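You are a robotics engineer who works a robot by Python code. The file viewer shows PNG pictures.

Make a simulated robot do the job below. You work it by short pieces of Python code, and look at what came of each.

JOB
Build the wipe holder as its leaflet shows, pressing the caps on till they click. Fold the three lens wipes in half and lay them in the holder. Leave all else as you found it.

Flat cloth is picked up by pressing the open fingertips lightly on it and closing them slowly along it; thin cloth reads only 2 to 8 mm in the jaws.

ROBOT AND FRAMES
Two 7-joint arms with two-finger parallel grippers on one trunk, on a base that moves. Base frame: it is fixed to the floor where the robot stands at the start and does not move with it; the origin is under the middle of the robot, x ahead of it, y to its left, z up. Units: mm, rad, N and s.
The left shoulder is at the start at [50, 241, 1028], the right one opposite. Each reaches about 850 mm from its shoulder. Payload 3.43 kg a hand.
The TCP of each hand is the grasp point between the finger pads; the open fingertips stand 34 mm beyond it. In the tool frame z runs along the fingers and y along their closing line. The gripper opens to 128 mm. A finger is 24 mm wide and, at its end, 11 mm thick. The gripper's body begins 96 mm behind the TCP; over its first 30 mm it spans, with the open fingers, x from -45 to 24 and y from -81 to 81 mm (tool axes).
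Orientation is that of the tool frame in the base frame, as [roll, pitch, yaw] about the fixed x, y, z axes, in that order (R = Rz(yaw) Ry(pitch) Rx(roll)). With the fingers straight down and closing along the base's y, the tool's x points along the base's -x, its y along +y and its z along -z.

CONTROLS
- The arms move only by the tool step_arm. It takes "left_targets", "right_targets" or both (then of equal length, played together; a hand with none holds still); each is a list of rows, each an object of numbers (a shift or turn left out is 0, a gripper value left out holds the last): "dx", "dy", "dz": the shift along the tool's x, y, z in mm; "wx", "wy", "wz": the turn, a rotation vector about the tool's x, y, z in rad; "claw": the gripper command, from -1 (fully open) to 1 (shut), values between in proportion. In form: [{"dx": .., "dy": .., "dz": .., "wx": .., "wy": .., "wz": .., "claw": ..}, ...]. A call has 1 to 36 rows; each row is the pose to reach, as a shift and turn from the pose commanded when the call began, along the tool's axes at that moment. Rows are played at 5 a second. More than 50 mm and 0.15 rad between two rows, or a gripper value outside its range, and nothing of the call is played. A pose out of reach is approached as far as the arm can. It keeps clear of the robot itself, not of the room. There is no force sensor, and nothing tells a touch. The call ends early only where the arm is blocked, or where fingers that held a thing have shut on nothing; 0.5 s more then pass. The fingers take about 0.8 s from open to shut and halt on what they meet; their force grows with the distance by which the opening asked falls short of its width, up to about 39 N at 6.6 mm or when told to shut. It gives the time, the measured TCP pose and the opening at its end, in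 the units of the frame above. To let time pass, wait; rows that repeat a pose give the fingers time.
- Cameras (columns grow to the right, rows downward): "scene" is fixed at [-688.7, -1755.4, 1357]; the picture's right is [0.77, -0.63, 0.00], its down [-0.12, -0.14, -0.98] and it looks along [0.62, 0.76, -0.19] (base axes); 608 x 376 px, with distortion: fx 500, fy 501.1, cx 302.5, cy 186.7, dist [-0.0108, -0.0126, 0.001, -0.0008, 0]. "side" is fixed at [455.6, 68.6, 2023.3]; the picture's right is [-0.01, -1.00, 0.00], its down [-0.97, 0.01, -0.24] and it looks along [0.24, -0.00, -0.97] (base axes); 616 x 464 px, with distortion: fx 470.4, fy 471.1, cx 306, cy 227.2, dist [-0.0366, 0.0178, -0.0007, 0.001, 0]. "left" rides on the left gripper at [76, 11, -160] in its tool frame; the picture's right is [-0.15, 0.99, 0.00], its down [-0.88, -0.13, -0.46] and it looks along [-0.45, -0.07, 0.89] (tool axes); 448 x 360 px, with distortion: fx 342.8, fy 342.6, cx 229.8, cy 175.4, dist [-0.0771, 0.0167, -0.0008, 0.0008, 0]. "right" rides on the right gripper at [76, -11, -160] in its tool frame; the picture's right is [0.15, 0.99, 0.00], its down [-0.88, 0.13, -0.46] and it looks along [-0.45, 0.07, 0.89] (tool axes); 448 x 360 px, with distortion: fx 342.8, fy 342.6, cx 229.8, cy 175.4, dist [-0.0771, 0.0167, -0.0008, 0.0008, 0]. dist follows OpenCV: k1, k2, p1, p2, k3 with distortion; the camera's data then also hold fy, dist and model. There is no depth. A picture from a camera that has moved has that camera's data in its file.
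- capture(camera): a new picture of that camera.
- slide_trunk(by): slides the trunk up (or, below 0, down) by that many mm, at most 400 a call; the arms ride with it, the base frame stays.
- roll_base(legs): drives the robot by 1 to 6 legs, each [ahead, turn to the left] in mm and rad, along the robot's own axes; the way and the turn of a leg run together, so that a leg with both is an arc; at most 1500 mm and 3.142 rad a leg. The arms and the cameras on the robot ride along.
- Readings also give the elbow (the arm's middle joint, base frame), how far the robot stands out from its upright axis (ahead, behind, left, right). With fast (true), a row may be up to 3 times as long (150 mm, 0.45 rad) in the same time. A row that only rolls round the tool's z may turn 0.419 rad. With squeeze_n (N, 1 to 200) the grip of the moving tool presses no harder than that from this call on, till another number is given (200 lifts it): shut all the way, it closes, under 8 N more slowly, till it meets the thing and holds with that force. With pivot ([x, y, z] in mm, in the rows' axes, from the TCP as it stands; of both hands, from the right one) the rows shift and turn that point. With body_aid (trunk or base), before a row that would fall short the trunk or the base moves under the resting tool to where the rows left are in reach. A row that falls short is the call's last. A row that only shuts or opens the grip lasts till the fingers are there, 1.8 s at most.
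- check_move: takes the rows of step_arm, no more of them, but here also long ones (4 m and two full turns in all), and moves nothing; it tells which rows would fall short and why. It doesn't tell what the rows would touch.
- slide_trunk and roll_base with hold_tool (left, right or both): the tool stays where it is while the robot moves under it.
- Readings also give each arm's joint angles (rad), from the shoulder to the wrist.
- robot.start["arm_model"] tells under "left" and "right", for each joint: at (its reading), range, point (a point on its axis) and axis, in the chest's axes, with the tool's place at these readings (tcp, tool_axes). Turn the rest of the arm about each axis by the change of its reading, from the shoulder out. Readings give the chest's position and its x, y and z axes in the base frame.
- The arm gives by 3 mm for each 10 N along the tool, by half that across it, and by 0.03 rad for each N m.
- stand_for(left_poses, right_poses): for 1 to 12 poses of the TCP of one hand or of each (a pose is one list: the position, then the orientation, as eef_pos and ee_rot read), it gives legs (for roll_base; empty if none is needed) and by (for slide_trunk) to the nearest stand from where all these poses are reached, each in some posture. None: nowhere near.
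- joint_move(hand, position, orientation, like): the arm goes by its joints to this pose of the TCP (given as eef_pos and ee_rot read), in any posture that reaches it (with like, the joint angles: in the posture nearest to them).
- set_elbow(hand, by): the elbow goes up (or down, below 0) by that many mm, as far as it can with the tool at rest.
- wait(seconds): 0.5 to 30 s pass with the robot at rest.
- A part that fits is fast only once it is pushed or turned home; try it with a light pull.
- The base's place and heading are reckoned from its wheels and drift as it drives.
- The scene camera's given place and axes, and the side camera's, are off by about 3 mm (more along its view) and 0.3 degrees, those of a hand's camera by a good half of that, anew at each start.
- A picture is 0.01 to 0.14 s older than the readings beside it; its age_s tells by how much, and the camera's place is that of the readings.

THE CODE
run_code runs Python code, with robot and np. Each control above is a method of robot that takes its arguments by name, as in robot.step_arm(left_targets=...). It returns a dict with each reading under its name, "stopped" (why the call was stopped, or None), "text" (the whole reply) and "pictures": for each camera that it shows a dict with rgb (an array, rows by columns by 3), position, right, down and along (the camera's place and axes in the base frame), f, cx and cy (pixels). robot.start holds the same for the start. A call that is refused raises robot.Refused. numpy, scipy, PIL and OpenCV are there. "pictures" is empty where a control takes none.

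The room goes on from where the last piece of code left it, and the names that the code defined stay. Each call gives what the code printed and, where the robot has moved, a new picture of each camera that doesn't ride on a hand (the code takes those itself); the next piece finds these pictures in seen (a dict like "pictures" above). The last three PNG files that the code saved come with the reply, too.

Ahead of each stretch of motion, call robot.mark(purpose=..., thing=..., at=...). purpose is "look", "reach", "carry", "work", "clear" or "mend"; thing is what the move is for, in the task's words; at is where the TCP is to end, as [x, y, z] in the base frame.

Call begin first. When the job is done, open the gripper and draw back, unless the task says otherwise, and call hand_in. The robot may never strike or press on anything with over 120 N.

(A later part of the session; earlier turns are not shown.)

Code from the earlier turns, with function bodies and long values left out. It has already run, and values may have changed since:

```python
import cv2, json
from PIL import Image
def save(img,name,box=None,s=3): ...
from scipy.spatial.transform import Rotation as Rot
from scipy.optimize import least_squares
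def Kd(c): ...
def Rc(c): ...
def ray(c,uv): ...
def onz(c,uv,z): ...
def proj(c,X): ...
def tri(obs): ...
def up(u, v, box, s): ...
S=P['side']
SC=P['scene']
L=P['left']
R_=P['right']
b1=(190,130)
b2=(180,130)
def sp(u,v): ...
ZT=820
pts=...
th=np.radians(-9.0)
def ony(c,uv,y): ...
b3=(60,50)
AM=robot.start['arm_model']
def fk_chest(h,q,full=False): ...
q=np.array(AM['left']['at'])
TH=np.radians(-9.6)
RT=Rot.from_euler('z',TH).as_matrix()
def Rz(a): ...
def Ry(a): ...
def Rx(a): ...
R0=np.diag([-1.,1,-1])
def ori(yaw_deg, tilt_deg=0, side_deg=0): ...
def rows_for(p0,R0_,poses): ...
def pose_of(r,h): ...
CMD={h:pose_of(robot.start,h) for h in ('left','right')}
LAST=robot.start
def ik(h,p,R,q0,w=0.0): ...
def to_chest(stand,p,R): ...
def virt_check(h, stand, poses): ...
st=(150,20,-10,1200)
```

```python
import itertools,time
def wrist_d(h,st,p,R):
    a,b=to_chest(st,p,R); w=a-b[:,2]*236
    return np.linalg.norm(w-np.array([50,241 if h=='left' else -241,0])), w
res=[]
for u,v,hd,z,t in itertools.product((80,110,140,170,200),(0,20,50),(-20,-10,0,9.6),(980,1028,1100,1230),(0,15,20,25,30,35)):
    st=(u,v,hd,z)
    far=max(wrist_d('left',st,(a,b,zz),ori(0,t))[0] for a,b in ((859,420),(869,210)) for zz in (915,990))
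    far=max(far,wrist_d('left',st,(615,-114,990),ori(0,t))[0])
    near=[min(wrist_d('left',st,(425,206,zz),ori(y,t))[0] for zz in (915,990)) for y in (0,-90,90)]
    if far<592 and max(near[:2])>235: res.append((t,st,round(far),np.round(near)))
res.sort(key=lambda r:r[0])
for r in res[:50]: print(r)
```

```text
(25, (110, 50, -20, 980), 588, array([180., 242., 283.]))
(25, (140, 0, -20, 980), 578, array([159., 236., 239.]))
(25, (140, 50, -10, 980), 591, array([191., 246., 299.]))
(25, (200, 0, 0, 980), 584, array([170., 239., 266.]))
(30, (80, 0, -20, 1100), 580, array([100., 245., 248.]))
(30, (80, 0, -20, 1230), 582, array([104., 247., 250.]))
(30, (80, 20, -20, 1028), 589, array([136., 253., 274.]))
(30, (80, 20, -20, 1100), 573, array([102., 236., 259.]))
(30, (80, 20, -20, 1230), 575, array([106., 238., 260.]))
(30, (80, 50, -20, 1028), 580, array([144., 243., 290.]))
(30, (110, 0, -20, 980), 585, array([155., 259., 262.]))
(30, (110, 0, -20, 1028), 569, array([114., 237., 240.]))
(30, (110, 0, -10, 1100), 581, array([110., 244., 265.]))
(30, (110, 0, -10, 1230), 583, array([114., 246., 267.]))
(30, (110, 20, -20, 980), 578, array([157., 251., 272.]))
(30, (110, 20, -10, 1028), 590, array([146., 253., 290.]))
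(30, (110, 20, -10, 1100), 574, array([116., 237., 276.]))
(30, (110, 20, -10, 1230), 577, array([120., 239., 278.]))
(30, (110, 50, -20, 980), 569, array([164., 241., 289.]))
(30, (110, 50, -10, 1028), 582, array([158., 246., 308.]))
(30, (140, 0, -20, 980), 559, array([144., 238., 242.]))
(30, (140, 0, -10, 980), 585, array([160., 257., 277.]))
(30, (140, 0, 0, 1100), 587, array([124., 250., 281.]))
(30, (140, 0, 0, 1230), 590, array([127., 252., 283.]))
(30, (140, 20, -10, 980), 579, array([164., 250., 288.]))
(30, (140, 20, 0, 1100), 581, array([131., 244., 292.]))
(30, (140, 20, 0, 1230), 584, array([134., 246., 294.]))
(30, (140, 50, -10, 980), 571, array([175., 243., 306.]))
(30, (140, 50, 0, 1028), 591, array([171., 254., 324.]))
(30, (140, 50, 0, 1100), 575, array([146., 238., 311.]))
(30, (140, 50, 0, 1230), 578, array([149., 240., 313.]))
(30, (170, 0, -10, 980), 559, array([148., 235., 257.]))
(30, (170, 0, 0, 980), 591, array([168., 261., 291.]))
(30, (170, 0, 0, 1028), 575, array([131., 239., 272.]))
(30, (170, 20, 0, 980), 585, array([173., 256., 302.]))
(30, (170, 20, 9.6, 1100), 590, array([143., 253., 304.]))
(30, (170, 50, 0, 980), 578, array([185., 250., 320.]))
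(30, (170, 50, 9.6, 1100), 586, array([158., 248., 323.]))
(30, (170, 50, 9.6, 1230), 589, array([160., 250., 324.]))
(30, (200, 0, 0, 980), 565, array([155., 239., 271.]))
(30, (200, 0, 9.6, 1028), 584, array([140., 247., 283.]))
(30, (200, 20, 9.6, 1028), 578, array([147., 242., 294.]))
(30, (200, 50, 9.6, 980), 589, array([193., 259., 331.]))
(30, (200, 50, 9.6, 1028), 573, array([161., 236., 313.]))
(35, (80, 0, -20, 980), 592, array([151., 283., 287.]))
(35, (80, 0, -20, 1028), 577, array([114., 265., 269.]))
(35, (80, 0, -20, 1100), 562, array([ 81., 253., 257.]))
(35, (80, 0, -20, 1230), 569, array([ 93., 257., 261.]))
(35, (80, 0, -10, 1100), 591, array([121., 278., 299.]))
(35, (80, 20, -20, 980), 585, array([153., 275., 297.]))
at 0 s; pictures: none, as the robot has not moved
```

```python
for st in [(140,10,-3,1200),(135,10,-3,1225),(130,8,-6,1225),(140,10,-3,1120)]:
    print(st)
    A=lambda v,z=1000:((865,v,z),ori(0,30))
    print(' pick',virt_check('left',st,[A(420,1010),A(420,905),A(420,1010),A(210,1010),A(210,905)]))
    print(' BR',virt_check('left',st,[A(210),((615,-114,990),ori(0,30)),((615,-114,895),ori(0,30))]))
    print(' FR',virt_check('left',st,[A(280),((600,100,990),ori(-45,30)),((425,-114,990),ori(-90,30)),((425,-114,895),ori(-90,30))]))
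    print(' FL',virt_check('left',st,[A(350),((600,206,990),ori(-45,30)),((425,206,970),ori(-90,30)),((425,206,895),ori(-90,30))]))
    print(' BL',virt_check('left',st,[A(420),((615,206,990),ori(0,30)),((615,206,895),ori(0,30))]))
for st in [(140,10,25,1200),(140,10,25,1225)]:
    print(st)
    for y in (90,-90):
        print(' back',y,virt_check('right',st,[((700,-100,1000),ori(y)),((852,-100,960),ori(y)),((852,-100,895),ori(y)),((852,-100,1000),ori(y)),((615,46,1020),ori(y)),((615,46,915),ori(y))]))
        print(' front',y,virt_check('right',st,[((700,-100,1000),ori(y)),((700,-100,870),ori(y)),((700,-100,1000),ori(y)),((425,46,1000),ori(y)),((425,46,885),ori(y))]))
    for y in (0,180):
        print(' sideL',y,virt_check('right',st,[((750,-100,1020),ori(90)),((520,206,1020),ori(y)),((520,206,915),ori(y))]))
        print(' sideR',y,virt_check('right',st,[((750,-100,1020),ori(90)),((520,-114,1020),ori(y)),((520,-114,915),ori(y))]))
```

```text
(140, 10, -3, 1200)
 pick every row is in reach
 BR left hand would fall short: row 2 (row 2: the arm would meet the other arm; short by 28.0 mm and 0.0 rad; another posture of the arm reaches the last pose; with body_aid the robot looks for a place from which the rows are in reach)
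 FR every row is in reach
 FL left hand would fall short: row 3, 4 (row 3: joint 7 at its end (1 is at the shoulder); short by 152.0 mm and 0.698 rad; another posture of the arm reaches the last pose; with body_aid the robot looks for a place from which the rows are in reach)
 BL every row is in reach
(135, 10, -3, 1225)
 pick left hand would fall short: row 2, 3 (row 2: joint 7 at its end (1 is at the shoulder); short by 41.0 mm and 0.0 rad; another posture of the arm reaches the last pose; with body_aid the robot looks for a place from which the rows are in reach)
 BR every row is in reach
 FR every row is in reach
 FL left hand would fall short: row 3, 4 (row 3: joint 7 at its end (1 is at the shoulder); short by 153.0 mm and 0.698 rad; another posture of the arm reaches the last pose; with body_aid the robot looks for a place from which the rows are in reach)
 BL every row is in reach
(130, 8, -6, 1225)
 pick left hand would fall short: row 2 (row 2: joint 7 at its end (1 is at the shoulder); short by 15.0 mm and 0.0 rad; another posture of the arm reaches the last pose; with body_aid the robot looks for a place from which the rows are in reach)
 BR every row is in reach
 FR every row is in reach
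 FL left hand would fall short: row 3, 4 (row 3: joint 7 at its end (1 is at the shoulder); short by 155.0 mm and 0.698 rad; another posture of the arm reaches the last pose; with body_aid the robot looks for a place from which the rows are in reach)
 BL every row is in reach
(140, 10, -3, 1120)
 pick left hand would fall short: row 1, 3 (row 1: joint 7 at its end (1 is at the shoulder); short by 7.0 mm and 0.0 rad; another posture of the arm reaches the last pose; with body_aid the robot looks for a place from which the rows are in reach)
 BR left hand would fall short: row 2, 3 (row 2: the arm would meet the other arm; short by 53.0 mm and 0.0 rad; another posture of the arm reaches the last pose; with body_aid the robot looks for a place from which the rows are in reach)
 FR every row is in reach
 FL left hand would fall short: row 3, 4 (row 3: joint 7 at its end (1 is at the shoulder); short by 160.0 mm and 0.716 rad; another posture of the arm reaches the last pose; with body_aid the robot looks for a place from which the rows are in reach)
 BL left hand would fall short: row 1 (row 1: joint 7 at its end (1 is at the shoulder); short by 5.0 mm and 0.0 rad; another posture of the arm reaches the last pose; with body_aid the robot looks for a place from which the rows are in reach)
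(140, 10, 25, 1200)
 back 90 right hand would fall short: row 1, 2, 3, 4, 5, 6 (row 1: joint 7 at its end (1 is at the shoulder); short by 110.0 mm and 0.401 rad; another posture of the arm reaches the last pose; with body_aid the robot looks for a place from which the rows are in reach)
 front 90 right hand would fall short: row 1, 2, 3, 4 (row 1: joint 7 at its end (1 is at the shoulder); short by 110.0 mm and 0.401 rad; another posture of the arm reaches the last pose; with body_aid the robot looks for a place from which the rows are in reach)
 back -90 every row is in reach
 front -90 every row is in reach
 sideL 0 right hand would fall short: row 1, 2 (row 1: joint 6, 7 at its end (1 is at the shoulder); short by 127.0 mm and 0.454 rad; another posture of the arm reaches the last pose; with body_aid the robot looks for a place from which the rows are in reach)
 sideR 0 right hand would fall short: row 1, 2 (row 1: joint 6, 7 at its end (1 is at the shoulder); short by 127.0 mm and 0.454 rad; another posture of the arm reaches the last pose; with body_aid the robot looks for a place from which the rows are in reach)
 sideL 180 right hand would fall short: row 1, 2, 3 (row 1: joint 6, 7 at its end (1 is at the shoulder); short by 127.0 mm and 0.454 rad; another posture of the arm reaches the last pose; with body_aid the robot looks for a place from which the rows are in reach)
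 sideR 180 right hand would fall short: row 1, 2, 3 (row 1: joint 6, 7 at its end (1 is at the shoulder); short by 127.0 mm and 0.454 rad; another posture of the arm reaches the last pose; with body_aid the robot looks for a place from which the rows are in reach)
(140, 10, 25, 1225)
 back 90 right hand would fall short: row 1, 2, 3, 4, 5, 6 (row 1: joint 7 at its end (1 is at the shoulder); short by 118.0 mm and 0.401 rad; another posture of the arm reaches the last pose; with body_aid the robot looks for a place from which the rows are in reach)
 front 90 right hand would fall short: row 1, 2, 3, 4 (row 1: joint 7 at its end (1 is at the shoulder); short by 118.0 mm and 0.401 rad; another posture of the arm reaches the last pose; with body_aid the robot looks for a place from which the rows are in reach)
 back -90 every row is in reach
 front -90 every row is in reach
 sideL 0 right hand would fall short: row 1, 2 (row 1: joint 6, 7 at its end (1 is at the shoulder); short by 134.0 mm and 0.454 rad; another posture of the arm reaches the last pose; with body_aid the robot looks for a place from which the rows are in reach)
 sideR 0 right hand would fall short: row 1, 2 (row 1: joint 6, 7 at its end (1 is at the shoulder); short by 134.0 mm and 0.454 rad; another posture of the arm reaches the last pose; with body_aid the robot looks for a place from which the rows are in reach)
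 sideL 180 right hand would fall short: row 1, 2, 3 (row 1: joint 6, 7 at its end (1 is at the shoulder); short by 134.0 mm and 0.454 rad; another posture of the arm reaches the last pose; with body_aid the robot looks for a place from which the rows are in reach)
 sideR 180 right hand would fall short: row 1, 2, 3 (row 1: joint 6, 7 at its end (1 is at the shoulder); short by 134.0 mm and 0.454 rad; another posture of the arm reaches the last pose; with body_aid the robot looks for a place from which the rows are in reach)
at 0 s; pictures: scene, side
```

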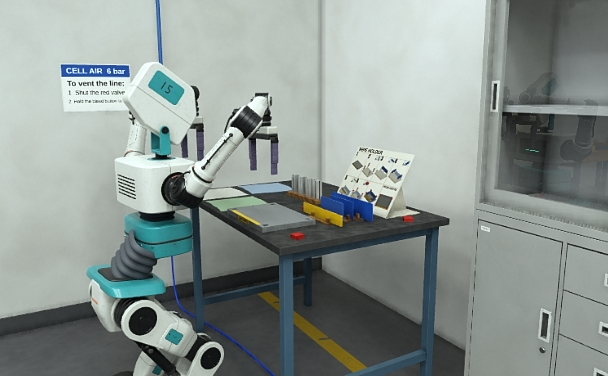

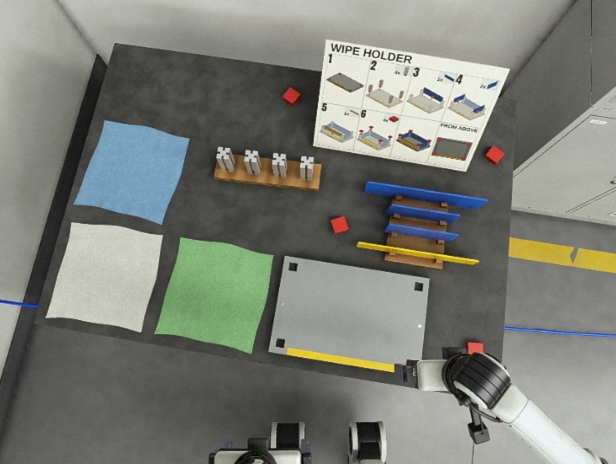

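```python
def top(hd,t=30): # fingers lean towards heading hd, camera on the upper side
    return ori(hd+180,-t)
for st in [(140,10,-3,1200),(135,10,-3,1225),(130,8,-6,1200),(140,10,0,1200),(140,10,-3,1120)]:
    print(st)
    pre=[((560,260,1100),ori(90,0))]
    A=lambda v,z=1000:((865,v,z),top(0))
    print(' pick',virt_check('left',st,pre+[A(420,1010),A(420,905),A(420,1010),A(210,1010),A(210,905)]))
    print(' BR',virt_check('left',st,pre+[A(210),((615,-114,990),top(0)),((615,-114,895),top(0))]))
    print(' FR',virt_check('left',st,pre+[A(280),((600,100,990),top(-45)),((425,-114,990),top(-90)),((425,-114,895),top(-90))]))
    print(' FL',virt_check('left',st,pre+[A(350),((600,206,990),top(-45)),((425,206,970),top(-90)),((425,206,895),top(-90))]))
    print(' BL',virt_check('left',st,pre+[A(420),((615,206,990),top(0)),((615,206,895),top(0))]))
```

```text
(140, 10, -3, 1200)
 pick left hand would fall short: row 2, 3, 4, 5, 6 (row 2: joint 7 at its end (1 is at the shoulder); short by 191.0 mm and 2.513 rad; another posture of the arm reaches the last pose; with body_aid the robot looks for a place from which the rows are in reach)
 BR left hand would fall short: row 2, 3, 4 (row 2: joint 7 at its end (1 is at the shoulder); short by 162.0 mm and 2.339 rad; another posture of the arm reaches the last pose; with body_aid the robot looks for a place from which the rows are in reach)
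 FR left hand would fall short: row 2, 3 (row 2: joint 7 at its end (1 is at the shoulder); short by 164.0 mm and 2.391 rad; another posture of the arm reaches the last pose; with body_aid the robot looks for a place from which the rows are in reach)
 FL left hand would fall short: row 2, 3 (row 2: joint 7 at its end (1 is at the shoulder); short by 174.0 mm and 2.443 rad; another posture of the arm reaches the last pose; with body_aid the robot looks for a place from which the rows are in reach)
 BL left hand would fall short: row 2, 3, 4 (row 2: joint 7 at its end (1 is at the shoulder); short by 192.0 mm and 2.513 rad; another posture of the arm reaches the last pose; with body_aid the robot looks for a place from which the rows are in reach)
(135, 10, -3, 1225)
 pick left hand would fall short: row 2, 3, 4, 5, 6 (row 2: joint 7 at its end (1 is at the shoulder); short by 191.0 mm and 2.496 rad; another posture of the arm reaches the last pose; with body_aid the robot looks for a place from which the rows are in reach)
 BR left hand would fall short: row 2, 3, 4 (row 2: joint 7 at its end (1 is at the shoulder); short by 162.0 mm and 2.321 rad; another posture of the arm reaches the last pose; with body_aid the robot looks for a place from which the rows are in reach)
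 FR left hand would fall short: row 2, 3 (row 2: joint 7 at its end (1 is at the shoulder); short by 164.0 mm and 2.374 rad; another posture of the arm reaches the last pose; with body_aid the robot looks for a place from which the rows are in reach)
 FL left hand would fall short: row 2, 3 (row 2: joint 7 at its end (1 is at the shoulder); short by 174.0 mm and 2.443 rad; another posture of the arm reaches the last pose; with body_aid the robot looks for a place from which the rows are in reach)
 BL left hand would fall short: row 2, 3, 4 (row 2: joint 7 at its end (1 is at the shoulder); short by 192.0 mm and 2.496 rad; another posture of the arm reaches the last pose; with body_aid the robot looks for a place from which the rows are in reach)
(130, 8, -6, 1200)
 pick left hand would fall short: row 2, 3, 4, 5, 6 (row 2: joint 7 at its end (1 is at the shoulder); short by 192.0 mm and 2.513 rad; another posture of the arm reaches the last pose; with body_aid the robot looks for a place from which the rows are in reach)
 BR left hand would fall short: row 2, 3, 4 (row 2: joint 7 at its end (1 is at the shoulder); short by 163.0 mm and 2.339 rad; another posture of the arm reaches the last pose; with body_aid the robot looks for a place from which the rows are in reach)
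 FR left hand would fall short: row 2, 3 (row 2: joint 7 at its end (1 is at the shoulder); short by 165.0 mm and 2.391 rad; another posture of the arm reaches the last pose; with body_aid the robot looks for a place from which the rows are in reach)
 FL left hand would fall short: row 2, 3 (row 2: joint 7 at its end (1 is at the shoulder); short by 175.0 mm and 2.461 rad; another posture of the arm reaches the last pose; with body_aid the robot looks for a place from which the rows are in reach)
 BL left hand would fall short: row 2, 3, 4 (row 2: joint 7 at its end (1 is at the shoulder); short by 193.0 mm and 2.513 rad; another posture of the arm reaches the last pose; with body_aid the robot looks for a place from which the rows are in reach)
(140, 10, 0, 1200)
 pick every row is in reach
 BR left hand would fall short: row 3 (row 3: the arm would meet the other arm; short by 58.0 mm and 0.0 rad; another posture of the arm reaches the last pose; with body_aid the robot looks for a place from which the rows are in reach)
 FR every row is in reach
 FL every row is in reach
 BL every row is in reach
(140, 10, -3, 1120)
 pick left hand would fall short: row 2, 3, 4, 5, 6 (row 2: joint 7 at its end (1 is at the shoulder); short by 198.0 mm and 2.601 rad; another posture of the arm reaches the last pose; with body_aid the robot looks for a place from which the rows are in reach)
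 BR left hand would fall short: row 2, 3, 4 (row 2: joint 7 at its end (1 is at the shoulder); short by 169.0 mm and 2.426 rad; another posture of the arm reaches the last pose; with body_aid the robot looks for a place from which the rows are in reach)
 FR left hand would fall short: row 2, 3 (row 2: joint 7 at its end (1 is at the shoulder); short by 171.0 mm and 2.478 rad; another posture of the arm reaches the last pose; with body_aid the robot looks for a place from which the rows are in reach)
 FL left hand would fall short: row 2, 3 (row 2: joint 7 at its end (1 is at the shoulder); short by 181.0 mm and 2.531 rad; another posture of the arm reaches the last pose; with body_aid the robot looks for a place from which the rows are in reach)
 BL left hand would fall short: row 2, 3, 4 (row 2: joint 7 at its end (1 is at the shoulder); short by 199.0 mm and 2.601 rad; another posture of the arm reaches the last pose; with body_aid the robot looks for a place from which the rows are in reach)
at 0 s; pictures: scene, side
```

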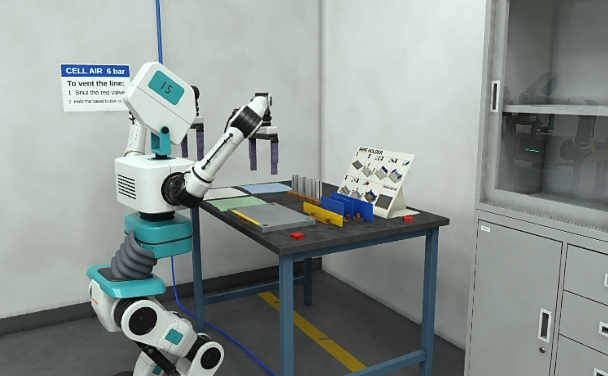

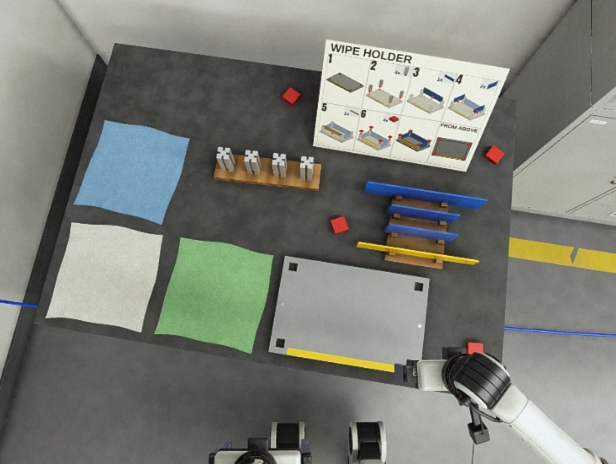

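```python
def rows_for(p0,R0_,poses):
    rows=[];prev=np.zeros(3)
    for t in poses:
        p,R=t[0],t[1]
        d=R0_.T@(np.array(p,float)-p0); w=Rot.from_matrix(R0_.T@R).as_rotvec()
        n=np.linalg.norm(w)
        if n>1e-6:
            w2=w-2*np.pi*w/n
            if np.linalg.norm(w2-prev)<np.linalg.norm(w-prev): w=w2
        prev=w
        r=dict(dx=float(d[0]),dy=float(d[1]),dz=float(d[2]),wx=float(w[0]),wy=float(w[1]),wz=float(w[2]))
        if len(t)>2 and t[2] is not None: r['claw']=float(t[2])
        rows.append(r)
    return rows
def T2B(p): return RT@np.array(p,float)
def B2T(p): return RT.T@np.array(p,float)
def brief(r):
    print({k:r[k] for k in r if k in ('stopped','time','left_eef_pos','left_ee_rot','left_grip_width','right_eef_pos','right_ee_rot','right_grip_width','robot x, y, heading','chest position','left_joint angles','right_joint angles')})
robot.mark(purpose='reach',thing='post',at=[892,62,905])
r=robot.slide_trunk(by=172); brief(r)
r=robot.roll_base(legs=[[145,-0.19]]); brief(r); print(r['text'])
LAST=r
CMD={h:pose_of(r,h) for h in ('left','right')}
PIC={}
def cap(cam,name=None):
    r=robot.capture(camera=cam); c=dict(r['pictures'][cam])
    for h in ('left','right'):
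        if h+'_eef_pos' in r: c[h+'_pose']=pose_of(r,h); c[h+'_w']=r[h+'_grip_width']
    if name: PIC[name]=c
    return c
c=cap('left','L1'); save(c['rgb'],'a.png',None,2.5)
c=cap('right','R1'); save(c['rgb'],'b.png',None,2.5)
print({k:v for k,v in c.items() if k!='rgb'})
```

```text
{'stopped': None, 'time': 2.7, 'left_eef_pos': [269.3, 144.0, 1286.5], 'left_ee_rot': [3.142, -0.002, 3.142], 'left_grip_width': 128.0, 'left_joint angles': [2.7, 0.642, -1.765, 1.836, -0.567, 1.819, -1.908], 'right_eef_pos': [401.8, -181.3, 1256.4], 'right_ee_rot': [3.14, 0.002, -3.142], 'right_grip_width': 128.0, 'right_joint angles': [2.625, 0.555, -2.098, 1.562, -0.728, 1.724, -2.311], 'robot x, y, heading': [-4.4, -2.4, -0.003], 'chest position': [0.1, 0.0, 1199.5]}
{'stopped': None, 'time': 4.5, 'left_eef_pos': [434.5, 79.5, 1286.8], 'left_ee_rot': [-3.142, -0.002, 2.958], 'left_grip_width': 128.0, 'left_joint angles': [2.7, 0.642, -1.765, 1.836, -0.567, 1.819, -1.908], 'right_eef_pos': [505.5, -264.4, 1257.3], 'right_ee_rot': [3.142, 0.002, 2.958], 'right_grip_width': 128.0, 'right_joint angles': [2.627, 0.553, -2.098, 1.56, -0.728, 1.724, -2.311], 'robot x, y, heading': [143.5, -11.5, -0.179], 'chest position': [143.8, -13.0, 1199.5]}
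time: 4.5
left_eef_pos: [434.5, 79.5, 1286.8]
left_ee_rot: [-3.142, -0.002, 2.958]
left_grip_width: 128.0
left_joint angles: [2.7, 0.642, -1.765, 1.836, -0.567, 1.819, -1.908]
left_elbow: [381.0, 361.0, 1433.0]
right_eef_pos: [505.5, -264.4, 1257.3]
right_ee_rot: [3.142, 0.002, 2.958]
right_grip_width: 128.0
right_joint angles: [2.627, 0.553, -2.098, 1.56, -0.728, 1.724, -2.311]
right_elbow: [263.0, -431.0, 1432.0]
trunk travel left (down, up): [-371.0, 30.0]
robot x, y, heading: [143.5, -11.5, -0.179]
stands out: [450.0, 280.0, 470.0, 460.0]
chest position: [143.8, -13.0, 1199.5]
chest axes: [[0.9832, -0.1826, 0.0005], [0.1826, 0.9832, -0.0001], [-0.0005, 0.0001, 1.0]]
{'position': array([ 428.7, -262. , 1417. ]), 'right': array([0.04, 1.  , 0.  ]), 'down': array([ 0.89, -0.03,  0.46]), 'along': array([ 0.46, -0.02, -0.89]), 'f': 342.8, 'cx': 229.8, 'cy': 175.4, 'fy': 342.6, 'dist': array([-0.08,  0.02, -0.  ,  0.  ,  0.  ]), 'model': 'radial', 'age_s': 0.044}
at 5 s; pictures: scene, side, a.png, b.png
```

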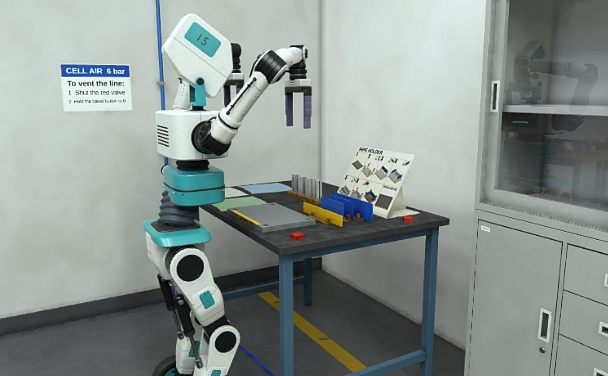

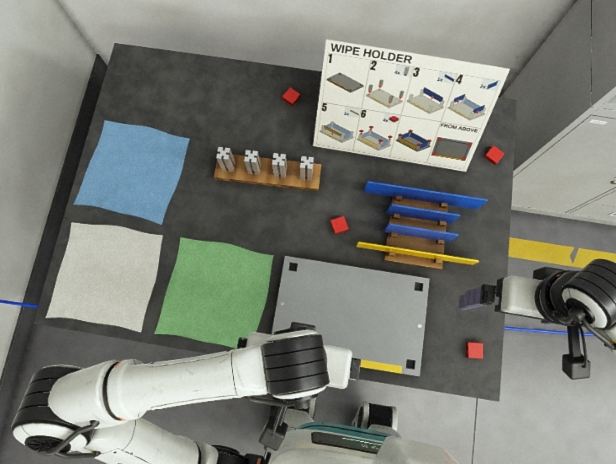

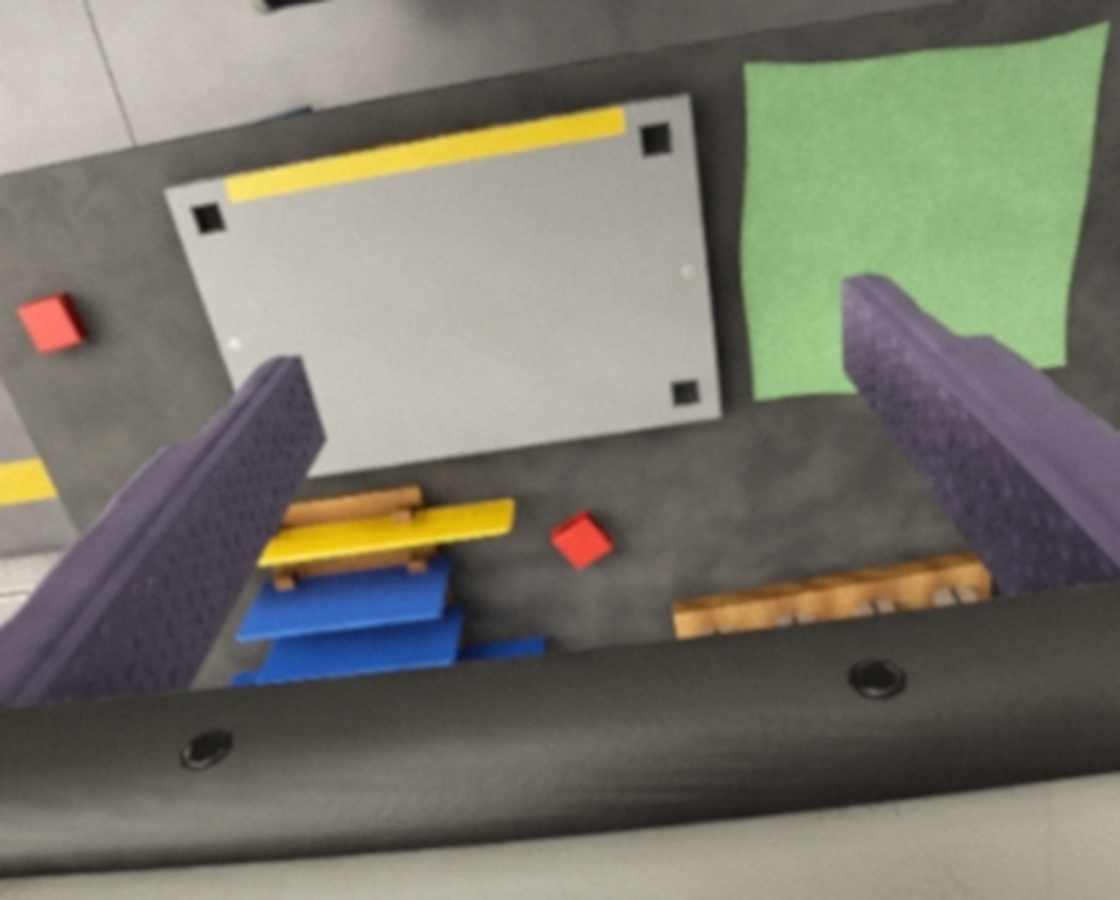

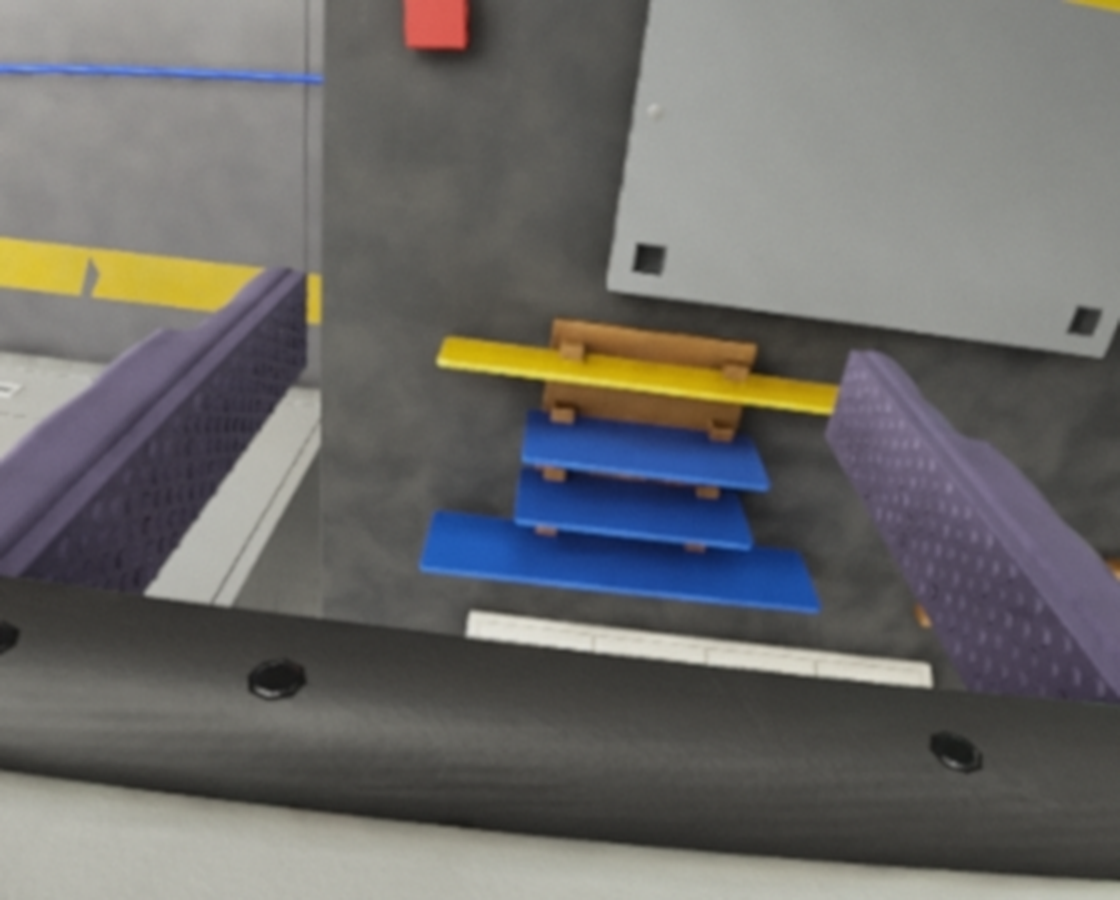

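```python
from scipy import ndimage as ndi
def ortho(c,center,half,res,z,frame=None):
    # top view of the plane z in the table frame: image up = +u, image right = -v
    F=RT if frame is None else frame
    hu,hv=(half,half) if np.isscalar(half) else half
    us=center[0]+hu-np.arange(0,2*hu+1e-6,res); vs=center[1]+hv-np.arange(0,2*hv+1e-6,res)
    U,V=np.meshgrid(us,vs,indexing='ij')
    X=np.stack([U.ravel(),V.ravel(),np.full(U.size,z)],1)@F.T
    uv=proj(c,X).reshape(U.shape+(2,)).astype(np.float32)
    return cv2.remap(np.asarray(c['rgb']),uv[...,0],uv[...,1],cv2.INTER_CUBIC)
for n,uv in [('FR',(208,218)),('FL',(656,139)),('BL',(685,392))]:
    print('L1',n,B2T(onz(PIC['L1'],up(*uv,(0,0),2.5),840)))
for n,uv in [('BR',(648,259)),('BL',(1085,321))]:
    print('R1',n,B2T(onz(PIC['R1'],up(*uv,(0,0),2.5),840)))
for n,uv in [('FR',(68,493)),('FL',(598,505))]:
    print('L0',n,B2T(onz(L,up(*uv,(0,0),2.5),840)))
for n,uv in [('FR',(569,187)),('BR',(462,519))]:
    print('R0',n,B2T(onz(R_,up(*uv,(0,0),2.5),840)))
for n,uv in [('FL',(361,852)),('BL',(412,548)),('BR',(914,627))]:
    print('S',n,B2T(onz(S,up(*uv,b1,4),840)))
print([B2T(CMD[h][0]) for h in CMD])
# rectified leaflet
src=np.float32([sp(717,88),sp(1120,152),sp(1025,376),sp(689,321)]); dst=np.float32([[0,0],[1260,0],[1260,891],[0,891]])
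acc=np.mean([np.asarray(x['rgb'],float) for x in (S,seen['side'],cap('side'),cap('side'),cap('side'))],0).astype(np.uint8)
Image.fromarray(cv2.warpPerspective(acc,cv2.getPerspectiveTransform(src,dst),(1260,891),flags=cv2.INTER_CUBIC)).save('a.png')
```

```text
L1 FR [ 427.15 -117.69  840.  ]
L1 FL [427.67 203.75 840.  ]
L1 BL [618.03 202.9  840.  ]
R1 BR [ 615.77 -116.6   840.  ]
R1 BL [616.56 205.82 840.  ]
L0 FR [ 429.11 -116.8   840.  ]
L0 FL [429.58 203.82 840.  ]
R0 FR [ 426.76 -114.62  840.  ]
R0 BR [ 618.23 -115.92  840.  ]
S FL [424.99 206.43 840.  ]
S BL [615.14 206.4  840.  ]
S BR [ 615.47 -113.74  840.  ]
[array([ 415.16,  150.85, 1286.8 ]), array([ 542.51, -176.4 , 1257.3 ])]
at 5 s; pictures: a.png
```

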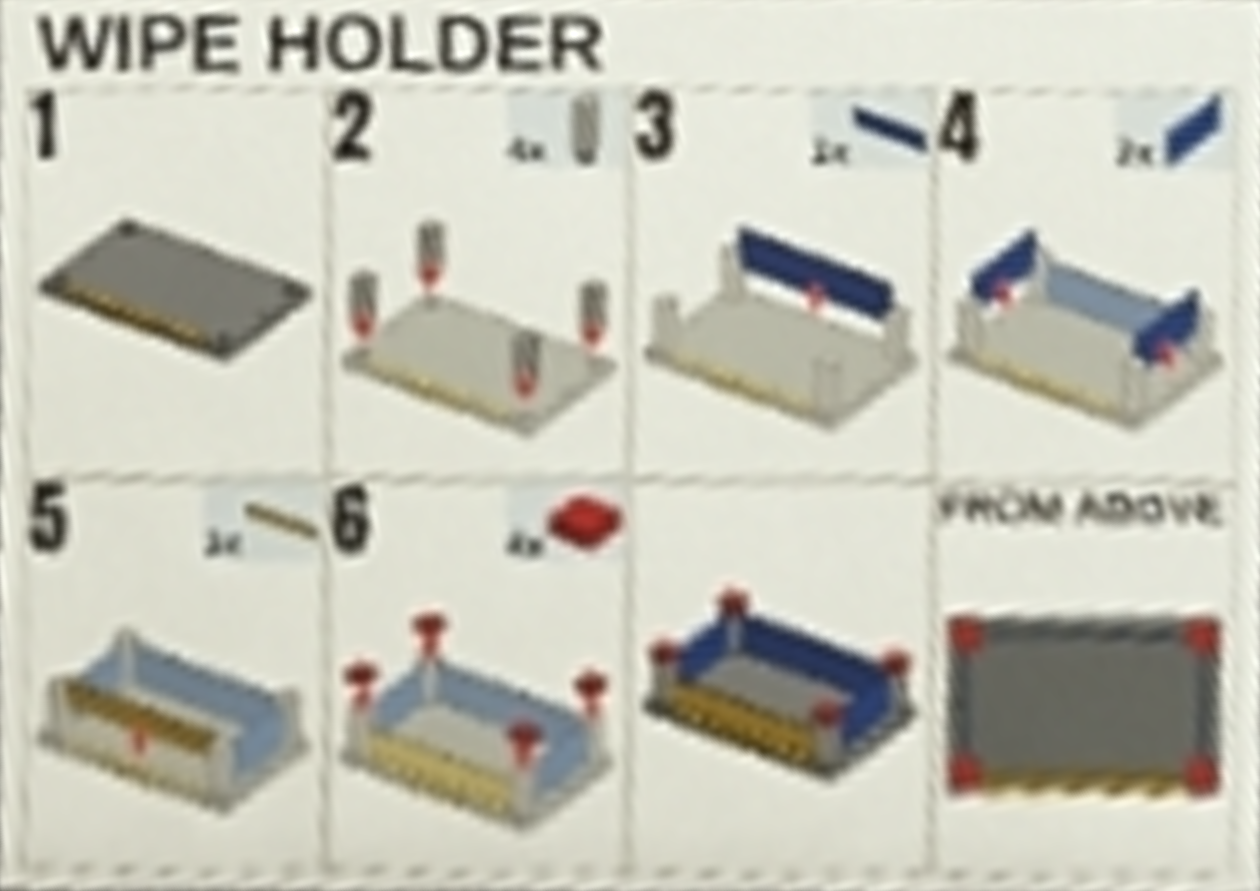

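```python
def claw_of(w): return float(np.clip(1-w/64.,-1,1))
def lerp(a,b,s):
    R=a[1]@Rot.from_rotvec(s*Rot.from_matrix(a[1].T@b[1]).as_rotvec()).as_matrix()
    return (a[0]*(1-s)+b[0]*s,R)
def dense(start,wps):
    # wps: dicts p,R,(r blend radius),(v speed mm/row on the way to it),(w opening at it)
    P=[start]+[(np.array(w['p'],float),w['R']) for w in wps]
    ln=lambda a,b:max(np.linalg.norm(a[0]-b[0]),300*np.linalg.norm(Rot.from_matrix(a[1].T@b[1]).as_rotvec()),1e-6)
    out=[(P[0],0.)];cur=P[0];cs=0.
    for i in range(1,len(P)):
        r=wps[i-1].get('r',0) if i<len(P)-1 else 0
        if r>0:
            fa=min(0.5 if i>1 else 0.9,r/ln(P[i-1],P[i])); fb=min(0.5 if i<len(P)-2 else 0.9,r/ln(P[i],P[i+1]))
            A=lerp(P[i],P[i-1],fa);B=lerp(P[i],P[i+1],fb)
            for s in np.linspace(0,1,40)[1:]: out.append((lerp(cur,A,s),cs+(i-fa-cs)*s))
            for s in np.linspace(0,1,40)[1:]: out.append((lerp(lerp(A,P[i],s),lerp(P[i],B,s),s),i-fa+(fa+fb)*s))
            cur=B;cs=i+fb
        else:
            for s in np.linspace(0,1,40)[1:]: out.append((lerp(cur,P[i],s),cs+(i-cs)*s))
            cur=P[i];cs=float(i)
    return out
def timing(D,wps,acc=22.):
    n=len(D); dl=np.zeros(n); vm=np.zeros(n)
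    for k in range(1,n):
        a,b=D[k-1][0],D[k][0]
        dl[k]=max(np.linalg.norm(a[0]-b[0]),330*np.linalg.norm(Rot.from_matrix(a[1].T@b[1]).as_rotvec()),1e-6)
        vm[k]=wps[min(len(wps)-1,int(D[k][1]-1e-9))].get('v',45)
    v=vm.copy(); v[0]=min(8,vm[1]); v[-1]=min(5,vm[-1])
    for k in range(1,n): v[k]=min(v[k],np.sqrt(v[k-1]**2+2*acc*dl[k]))
    for k in range(n-2,-1,-1): v[k]=min(v[k],np.sqrt(v[k+1]**2+2*acc*dl[k+1]))
    return np.r_[0,np.cumsum(dl[1:]/(0.5*(v[1:]+v[:-1])))]
WID={'left':128.,'right':128.}
def plan(nmin=1,**hands):
    Ds={h:dense(CMD[h],w) for h,w in hands.items()}; Ts={h:timing(Ds[h],hands[h]) for h in hands}
    N=max(nmin,int(np.ceil(max(t[-1] for t in Ts.values())-1e-6)))
    out={}
    for h in hands:
        D,T,wps=Ds[h],Ts[h],hands[h]; ws=[WID[h]]
        for w in wps: ws.append(w.get('w',ws[-1]))
        L_=[]
        for k in range(1,N+1):
            t=T[-1]*k/N; j=min(max(np.searchsorted(T,t),1),len(T)-1); s=(t-T[j-1])/max(T[j]-T[j-1],1e-9)
            p,R=lerp(D[j-1][0],D[j][0],min(s,1)); par=D[j-1][1]*(1-s)+D[j][1]*s
            wd=np.interp(par,np.arange(len(ws)),ws)
            L_.append((p,R,claw_of(wd) if any('w' in w for w in wps) else None))
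        out[h]=L_
    return out
def check(pl):
    n=len(next(iter(pl.values()))); idx=np.unique(np.round(np.linspace(0,n-1,min(n,36))).astype(int))
    t=robot.check_move(**{h+'_targets':rows_for(*CMD[h],[pl[h][i] for i in idx]) for h in pl})['text']
    return n,t
def err(h,r=None):
    p,R=pose_of(r or LAST,h); return RT.T@(p-CMD[h][0]), RT.T@Rot.from_matrix(R@CMD[h][1].T).as_rotvec()*1000
def play(pl,**kw):
    global LAST
    n=len(next(iter(pl.values()))); nc=int(np.ceil(n/36)); cuts=np.round(np.linspace(0,n,nc+1)).astype(int)
    for a,b in zip(cuts[:-1],cuts[1:]):
        r=robot.step_arm(**{h+'_targets':rows_for(*CMD[h],pl[h][a:b]) for h in pl},**kw); LAST=r
        for h in pl:
            CMD[h]=(pl[h][b-1][0],pl[h][b-1][1])
            cl=[x[2] for x in pl[h][a:b] if len(x)>2 and x[2] is not None]
            if cl: WID[h]=64*(1-cl[-1])
        if r['stopped']:
            print('STOPPED',r['text']); break
    for h in pl:
        e=err(h); print(h,'t',r['time'],'at',B2T(r[h+'_eef_pos']),'err',e[0],e[1].round(0),'w',r[h+'_grip_width'],'q',r[h+'_joint angles'],'cz',r['chest position'][2])
    return r
def go(nmin=1,kw={},**hands):
    pl=plan(nmin,**hands); n,t=check(pl)
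    if 'every row is in reach' not in t: raise RuntimeError(t)
    return play(pl,**kw)
def W(p,R,**k): return dict(p=T2B(p),R=RT@R,**k)
def mark(purpose,thing,p): robot.mark(purpose=purpose,thing=thing,at=[round(float(x),1) for x in T2B(p)])
pl=plan(left=[W((650,185,1130),ori(90,0)@np.eye(3),r=150,w=80),W((868,209,995),top(0),w=56)],
        right=[W((520,-345,1010),top(90,60))])
print(check(pl))
```

```text
(26, 'every row is in reach')
at 5 s; pictures: scene, side
```

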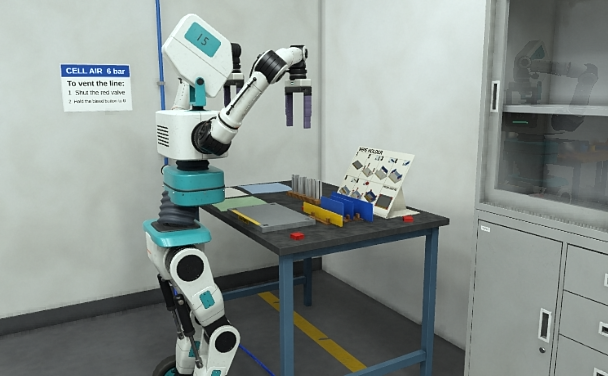

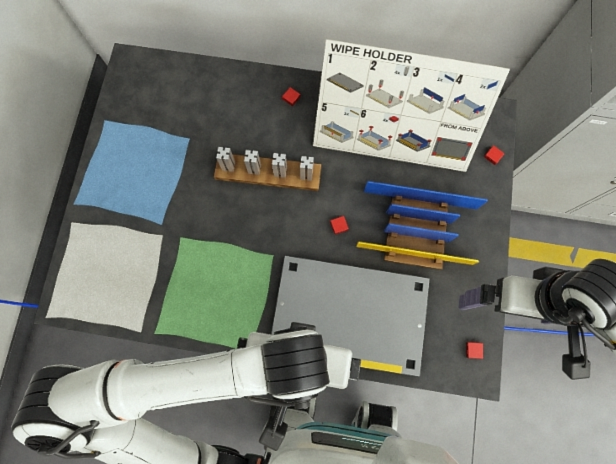

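```python
mark('reach','post',(868,209,905))
r=play(pl)
c=cap('left','L2'); save(c['rgb'],'a.png',None,2.8)
c=cap('right','R2'); save(c['rgb'],'b.png',None,2.8)
```

```text
left t 10.2 at [868.79 208.51 994.7 ] err [ 0.79 -0.49 -0.3 ] [ 3. -1. -2.] w 56.7 q [1.857, 0.344, -2.211, 1.007, -1.37, 0.852, 0.677] cz 1199.9
right t 10.2 at [ 520.1  -344.89 1009.4 ] err [ 0.1   0.11 -0.6 ] [ 4. -1. -2.] w 128.0 q [1.984, 1.485, -2.251, 1.552, -0.457, 1.408, -1.789] cz 1199.9
at 10 s; pictures: scene, side, a.png, b.png
```

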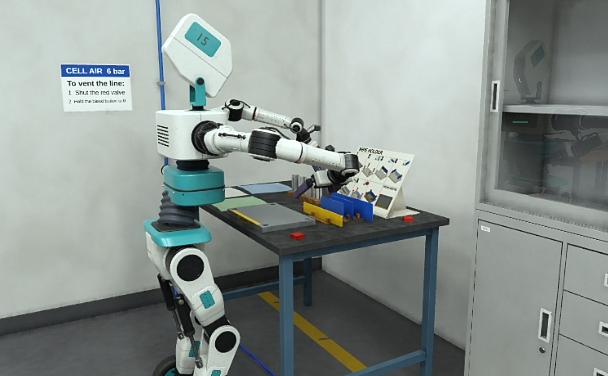

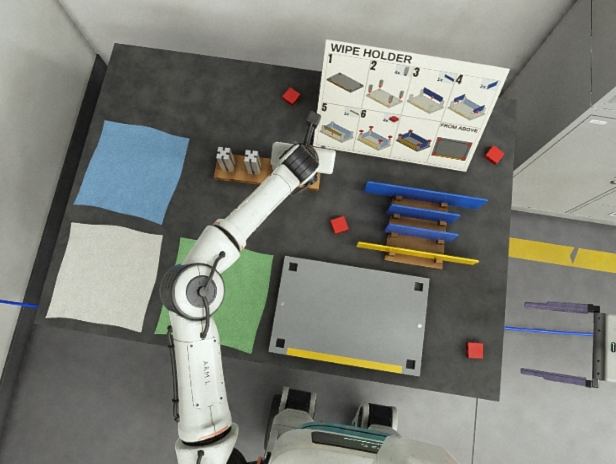

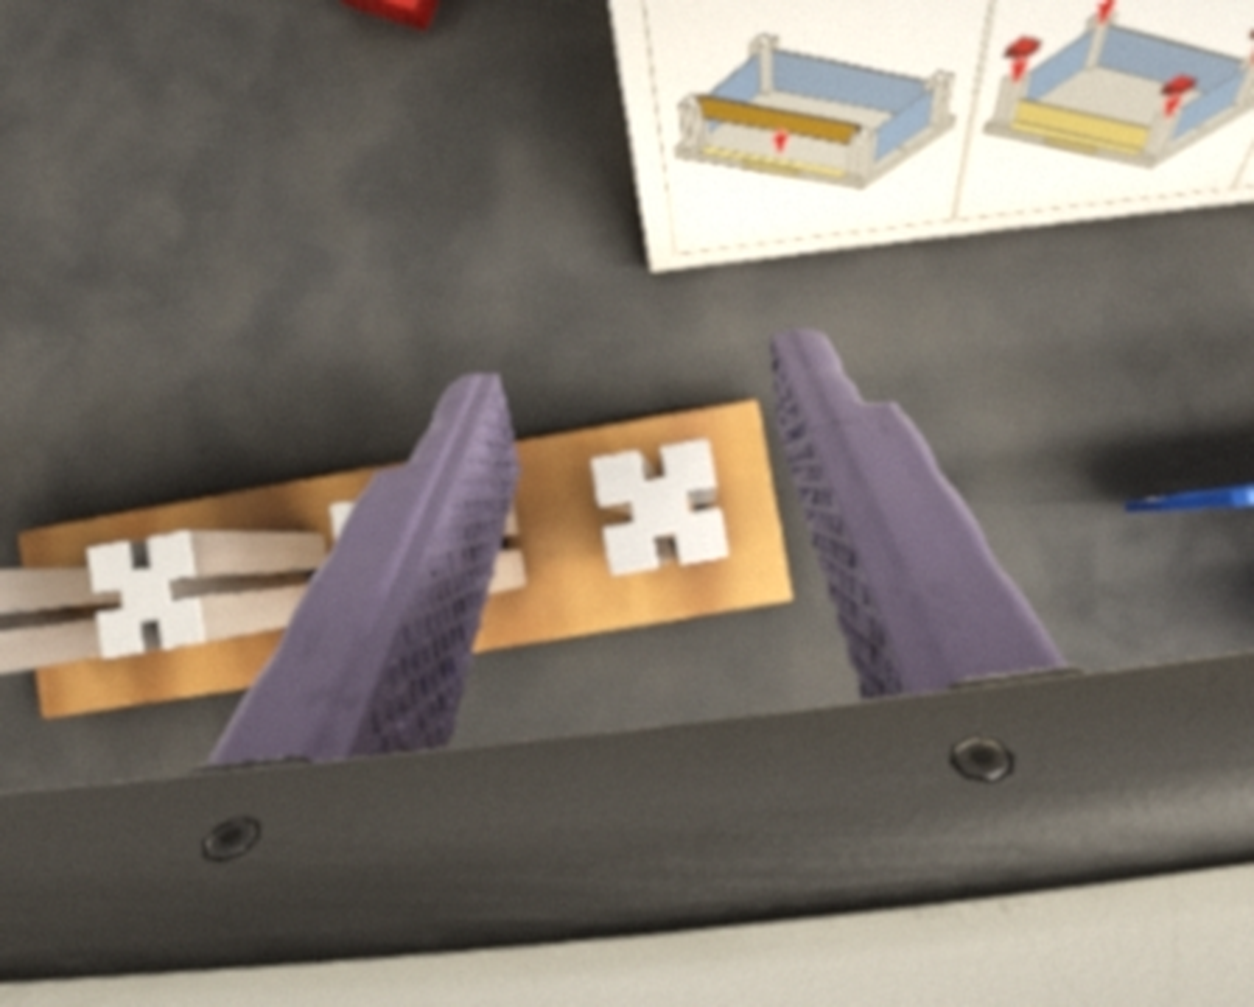

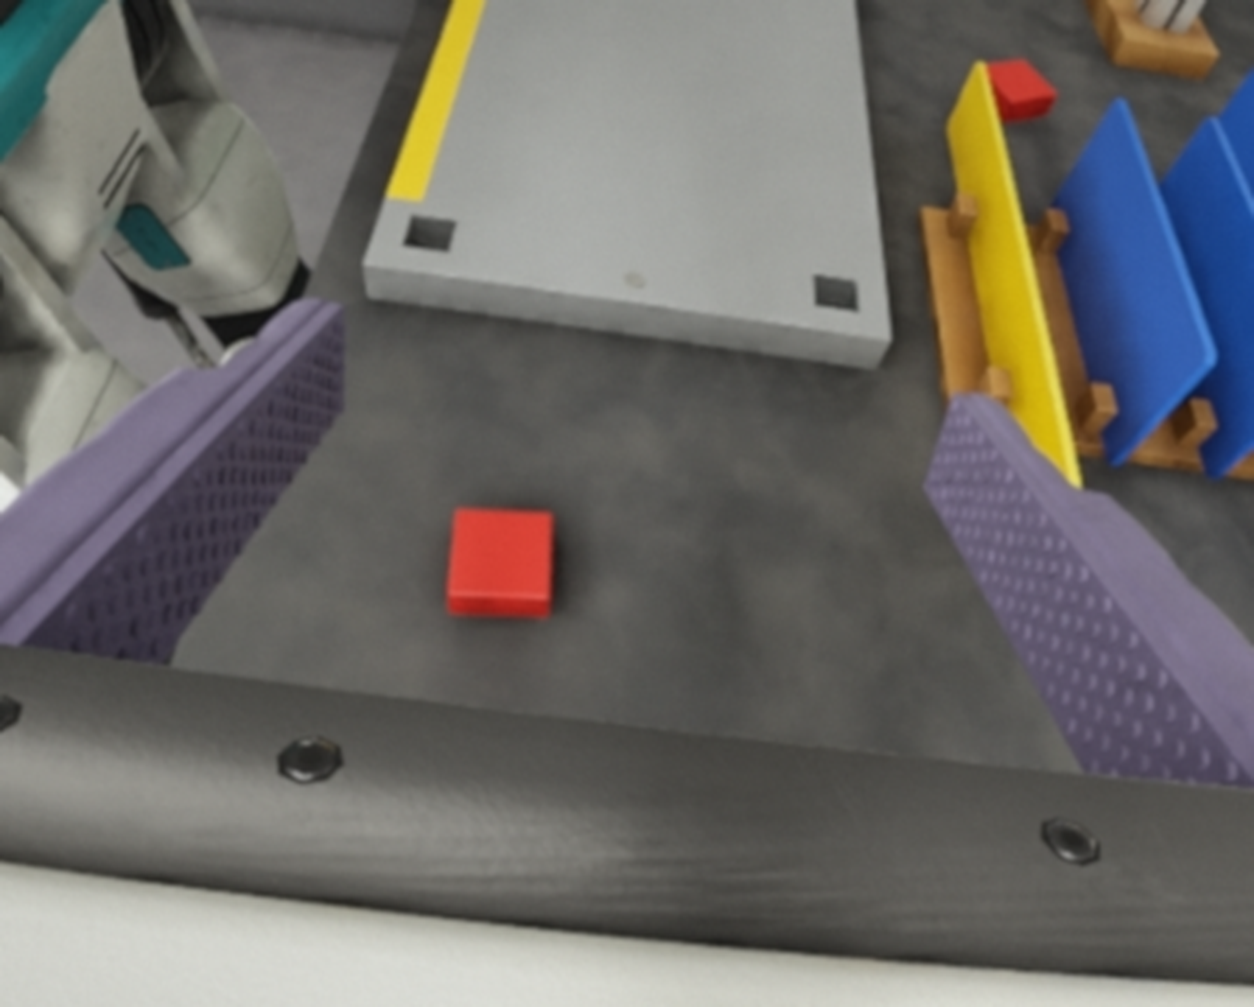

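```python
def edge_pts(c,A,B,n=10,rng=2.5,trim=0.15,chan=None,sign=0,minc=8):
    # A,B: table-frame ends of an edge; returns found image points and the parameters along the edge
    img=np.asarray(c['rgb'],float)
    g=img if chan is None else (img@np.array(chan,float))[...,None]
    ts=np.linspace(trim,1-trim,n); X=np.array([np.array(A)*(1-t)+np.array(B)*t for t in ts])@RT.T
    p=proj(c,X); d=proj(c,X+1e-3*(RT@(np.array(B,float)-A)))-p; d/=np.linalg.norm(d,axis=1)[:,None]
    nr=np.stack([-d[:,1],d[:,0]],1); s=np.arange(-rng-1,rng+1.001,0.1); out=[]
    for t,pp,nn,dd in zip(ts,p,nr,d):
        if not(2<pp[0]<img.shape[1]-3 and 2<pp[1]<img.shape[0]-3): continue
        prof=0
        for o in (-0.7,0,0.7):
            q=pp+o*dd+s[:,None]*nn
            prof=prof+np.stack([ndi.map_coordinates(g[...,k],[q[:,1],q[:,0]],order=1,mode='nearest') for k in range(g.shape[2])],1)/3
        gr=ndi.gaussian_filter1d(prof,5,axis=0,order=1,mode='nearest')*10
        m=np.linalg.norm(gr,axis=1) if sign==0 else sign*gr.sum(1)
        k=10+np.argmax(m[10:-10])
        if m[k]<minc or k in (10,len(s)-11): continue
        a=k;b=k
        while a>0 and m[a]>0.6*m[k] and m[a-1]<=m[a]+1e-9: a-=1
        while b<len(s)-1 and m[b]>0.6*m[k] and m[b+1]<=m[b]+1e-9: b+=1
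        w=np.clip(m[a:b+1]-0.6*m[k],0,None); so=(w*s[a:b+1]).sum()/w.sum()
        out.append((t,pp+so*nn,nn))
    return out
def fit(model,x0,free,cams,iters=3,verbose=True,**ek):
    # model(x)-> list of edges (A,B); cams: list of (picture, edge indices or None)
    x=np.array(x0,float); free=list(free)
    for it in range(iters):
        E=model(x); obs=[]
        for c,idx in cams:
            for i in (range(len(E)) if idx is None else idx):
                e=edge_pts(c,*E[i][:2],**ek)
                if e: obs.append((c,i,np.array([a[0] for a in e]),np.array([a[1] for a in e]),np.array([a[2] for a in e])))
        def f(y):
            xx=x.copy();xx[free]=y;E=model(xx);r=[]
            for c,i,t,p,nn in obs:
                X=(np.outer(1-t,E[i][0])+np.outer(t,E[i][1]))@RT.T
                r.append(((proj(c,X)-p)*nn).sum(1))
            return np.concatenate(r)
        s=least_squares(f,x[free],loss='soft_l1',f_scale=0.25,diff_step=None,x_scale=1.0); x[free]=s.x
    if verbose: print('fit',x,'rms',round(float(np.sqrt(np.mean(s.fun**2))),2),'n',len(s.fun))
    return x
def rect(x): # u,v,z,yaw deg,size u,size v
    u,v,z,a,su,sv=x[:6]; Q=Rz(np.radians(a)); C=[np.array([u,v,z])+Q@[i*su/2,j*sv/2,0] for i,j in ((1,1),(1,-1),(-1,-1),(-1,1))]
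    return [(C[i],C[(i+1)%4]) for i in range(4)]   # +u, -v, -u, +v edges
def sq(x): return rect(list(x[:5])+[x[4]])
def post(x): # u,v,z,yaw,size,slot width,slot depth
    u,v,z,a,s,w,d=x[:7]; E=[]
    for k in range(4):
        Q=Rz(np.radians(a+90*k)); f=lambda a_,b_:np.array([u,v,z])+Q@[a_,b_,0]
        E+=[(f(s/2,s/2),f(s/2,w/2)),(f(s/2,-w/2),f(s/2,-s/2))]
    for k in range(4):
        Q=Rz(np.radians(a+90*k)); f=lambda a_,b_:np.array([u,v,z])+Q@[a_,b_,0]
        E+=[(f(s/2,w/2),f(s/2-d,w/2)),(f(s/2-d,w/2),f(s/2-d,-w/2)),(f(s/2-d,-w/2),f(s/2,-w/2))]
    return E
def draw(c,edges,name,pad=25,s=8,box=None):
    pts=np.array([proj(c,np.array([e[0],e[1]])@RT.T) for e in edges]).reshape(-1,2)
    if box is None:
        box=(int(max(0,pts[:,0].min()-pad)),int(max(0,pts[:,1].min()-pad)),int(min(c['rgb'].shape[1],pts[:,0].max()+pad)),int(min(c['rgb'].shape[0],pts[:,1].max()+pad)))
    s=min(s,1300/(box[2]-box[0]),1100/(box[3]-box[1]))
    im=np.array(Image.fromarray(np.asarray(c['rgb'])).crop(box).resize((int((box[2]-box[0])*s),int((box[3]-box[1])*s)),Image.BICUBIC))
    for e in edges:
        p=proj(c,np.linspace(e[0],e[1],12)@RT.T); p=((p-box[:2]+.5)*s-.5)*16
        cv2.polylines(im,[p.astype(np.int32)],False,(0,255,0),1,cv2.LINE_AA,4)
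    if name: Image.fromarray(im).save(name)
    return im
c=PIC['L2']; g=B2T(onz(c,up(660,507,(0,0),2.8),930)); print(g)
x4=fit(post,[g[0],g[1],930,0,30,6,7],[0,1,3,4,5,6],[(c,None)],n=4,trim=0.25,rng=2)
draw(c,post(x4),'a.png')
g=B2T(onz(c,up(145,595,(0,0),2.8),930)); print(g)
x2=fit(post,[g[0],g[1],930,0,30,6,7],[0,1,3,4,5,6],[(c,None)],n=4,trim=0.25,rng=2)
draw(c,post(x2),'b.png')
HOLE={'FL':(427,204),'BL':(617,204),'BR':(617,-116),'FR':(427,-116)}
for n,hs in (('L1',('FL','BL','FR')),('R1',('BL','BR')),('R2',('FR','BR'))):
    for h in hs:
        print(n,h,end=' '); fit(sq,[*HOLE[h],840,0,22],[0,1,3,4],[(PIC[n],None)],n=5,trim=0.25)
for h in ('FR','BR'):
    print('R1R2',h); xx=fit(sq,[*HOLE[h],840,0,22],[0,1,2,3,4],[(PIC['R2'],None),(R_,None)],n=5,trim=0.25)
draw(PIC['R2'],sq(xx),'c.png')
```

```text
[863.76 209.74 930.  ]
fit [863.67 209.84 930.     2.15  30.31   5.16   7.81] rms 0.18 n 80
[858.32 349.67 930.  ]
fit [858.33 349.62 930.     2.3   30.4    5.2    8.  ] rms 0.18 n 80
L1 FL fit [427.81 203.42 840.    -1.39  19.49] rms 0.08 n 20
L1 BL fit [618.58 202.95 840.     0.09  19.6 ] rms 0.05 n 20
L1 FR fit [ 427.31 -117.51  840.      0.69   19.33] rms 0.06 n 20
R1 BL fit [616.66 205.59 840.    -0.67  20.17] rms 0.07 n 20
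R1 BR fit [ 615.81 -115.92  840.      0.05   20.08] rms 0.07 n 20
R2 FR fit [ 425.13 -111.9   840.      0.43   20.74] rms 0.07 n 20
R2 BR fit [ 617.31 -112.65  840.     -0.46   20.5 ] rms 0.11 n 20
R1R2 FR
fit [ 426.31 -115.18  843.29   -0.05   20.31] rms 0.19 n 40
R1R2 BR
fit [ 616.31 -115.96  843.16   -0.3    20.11] rms 0.11 n 40
at 10 s; pictures: a.png, b.png, c.png
```

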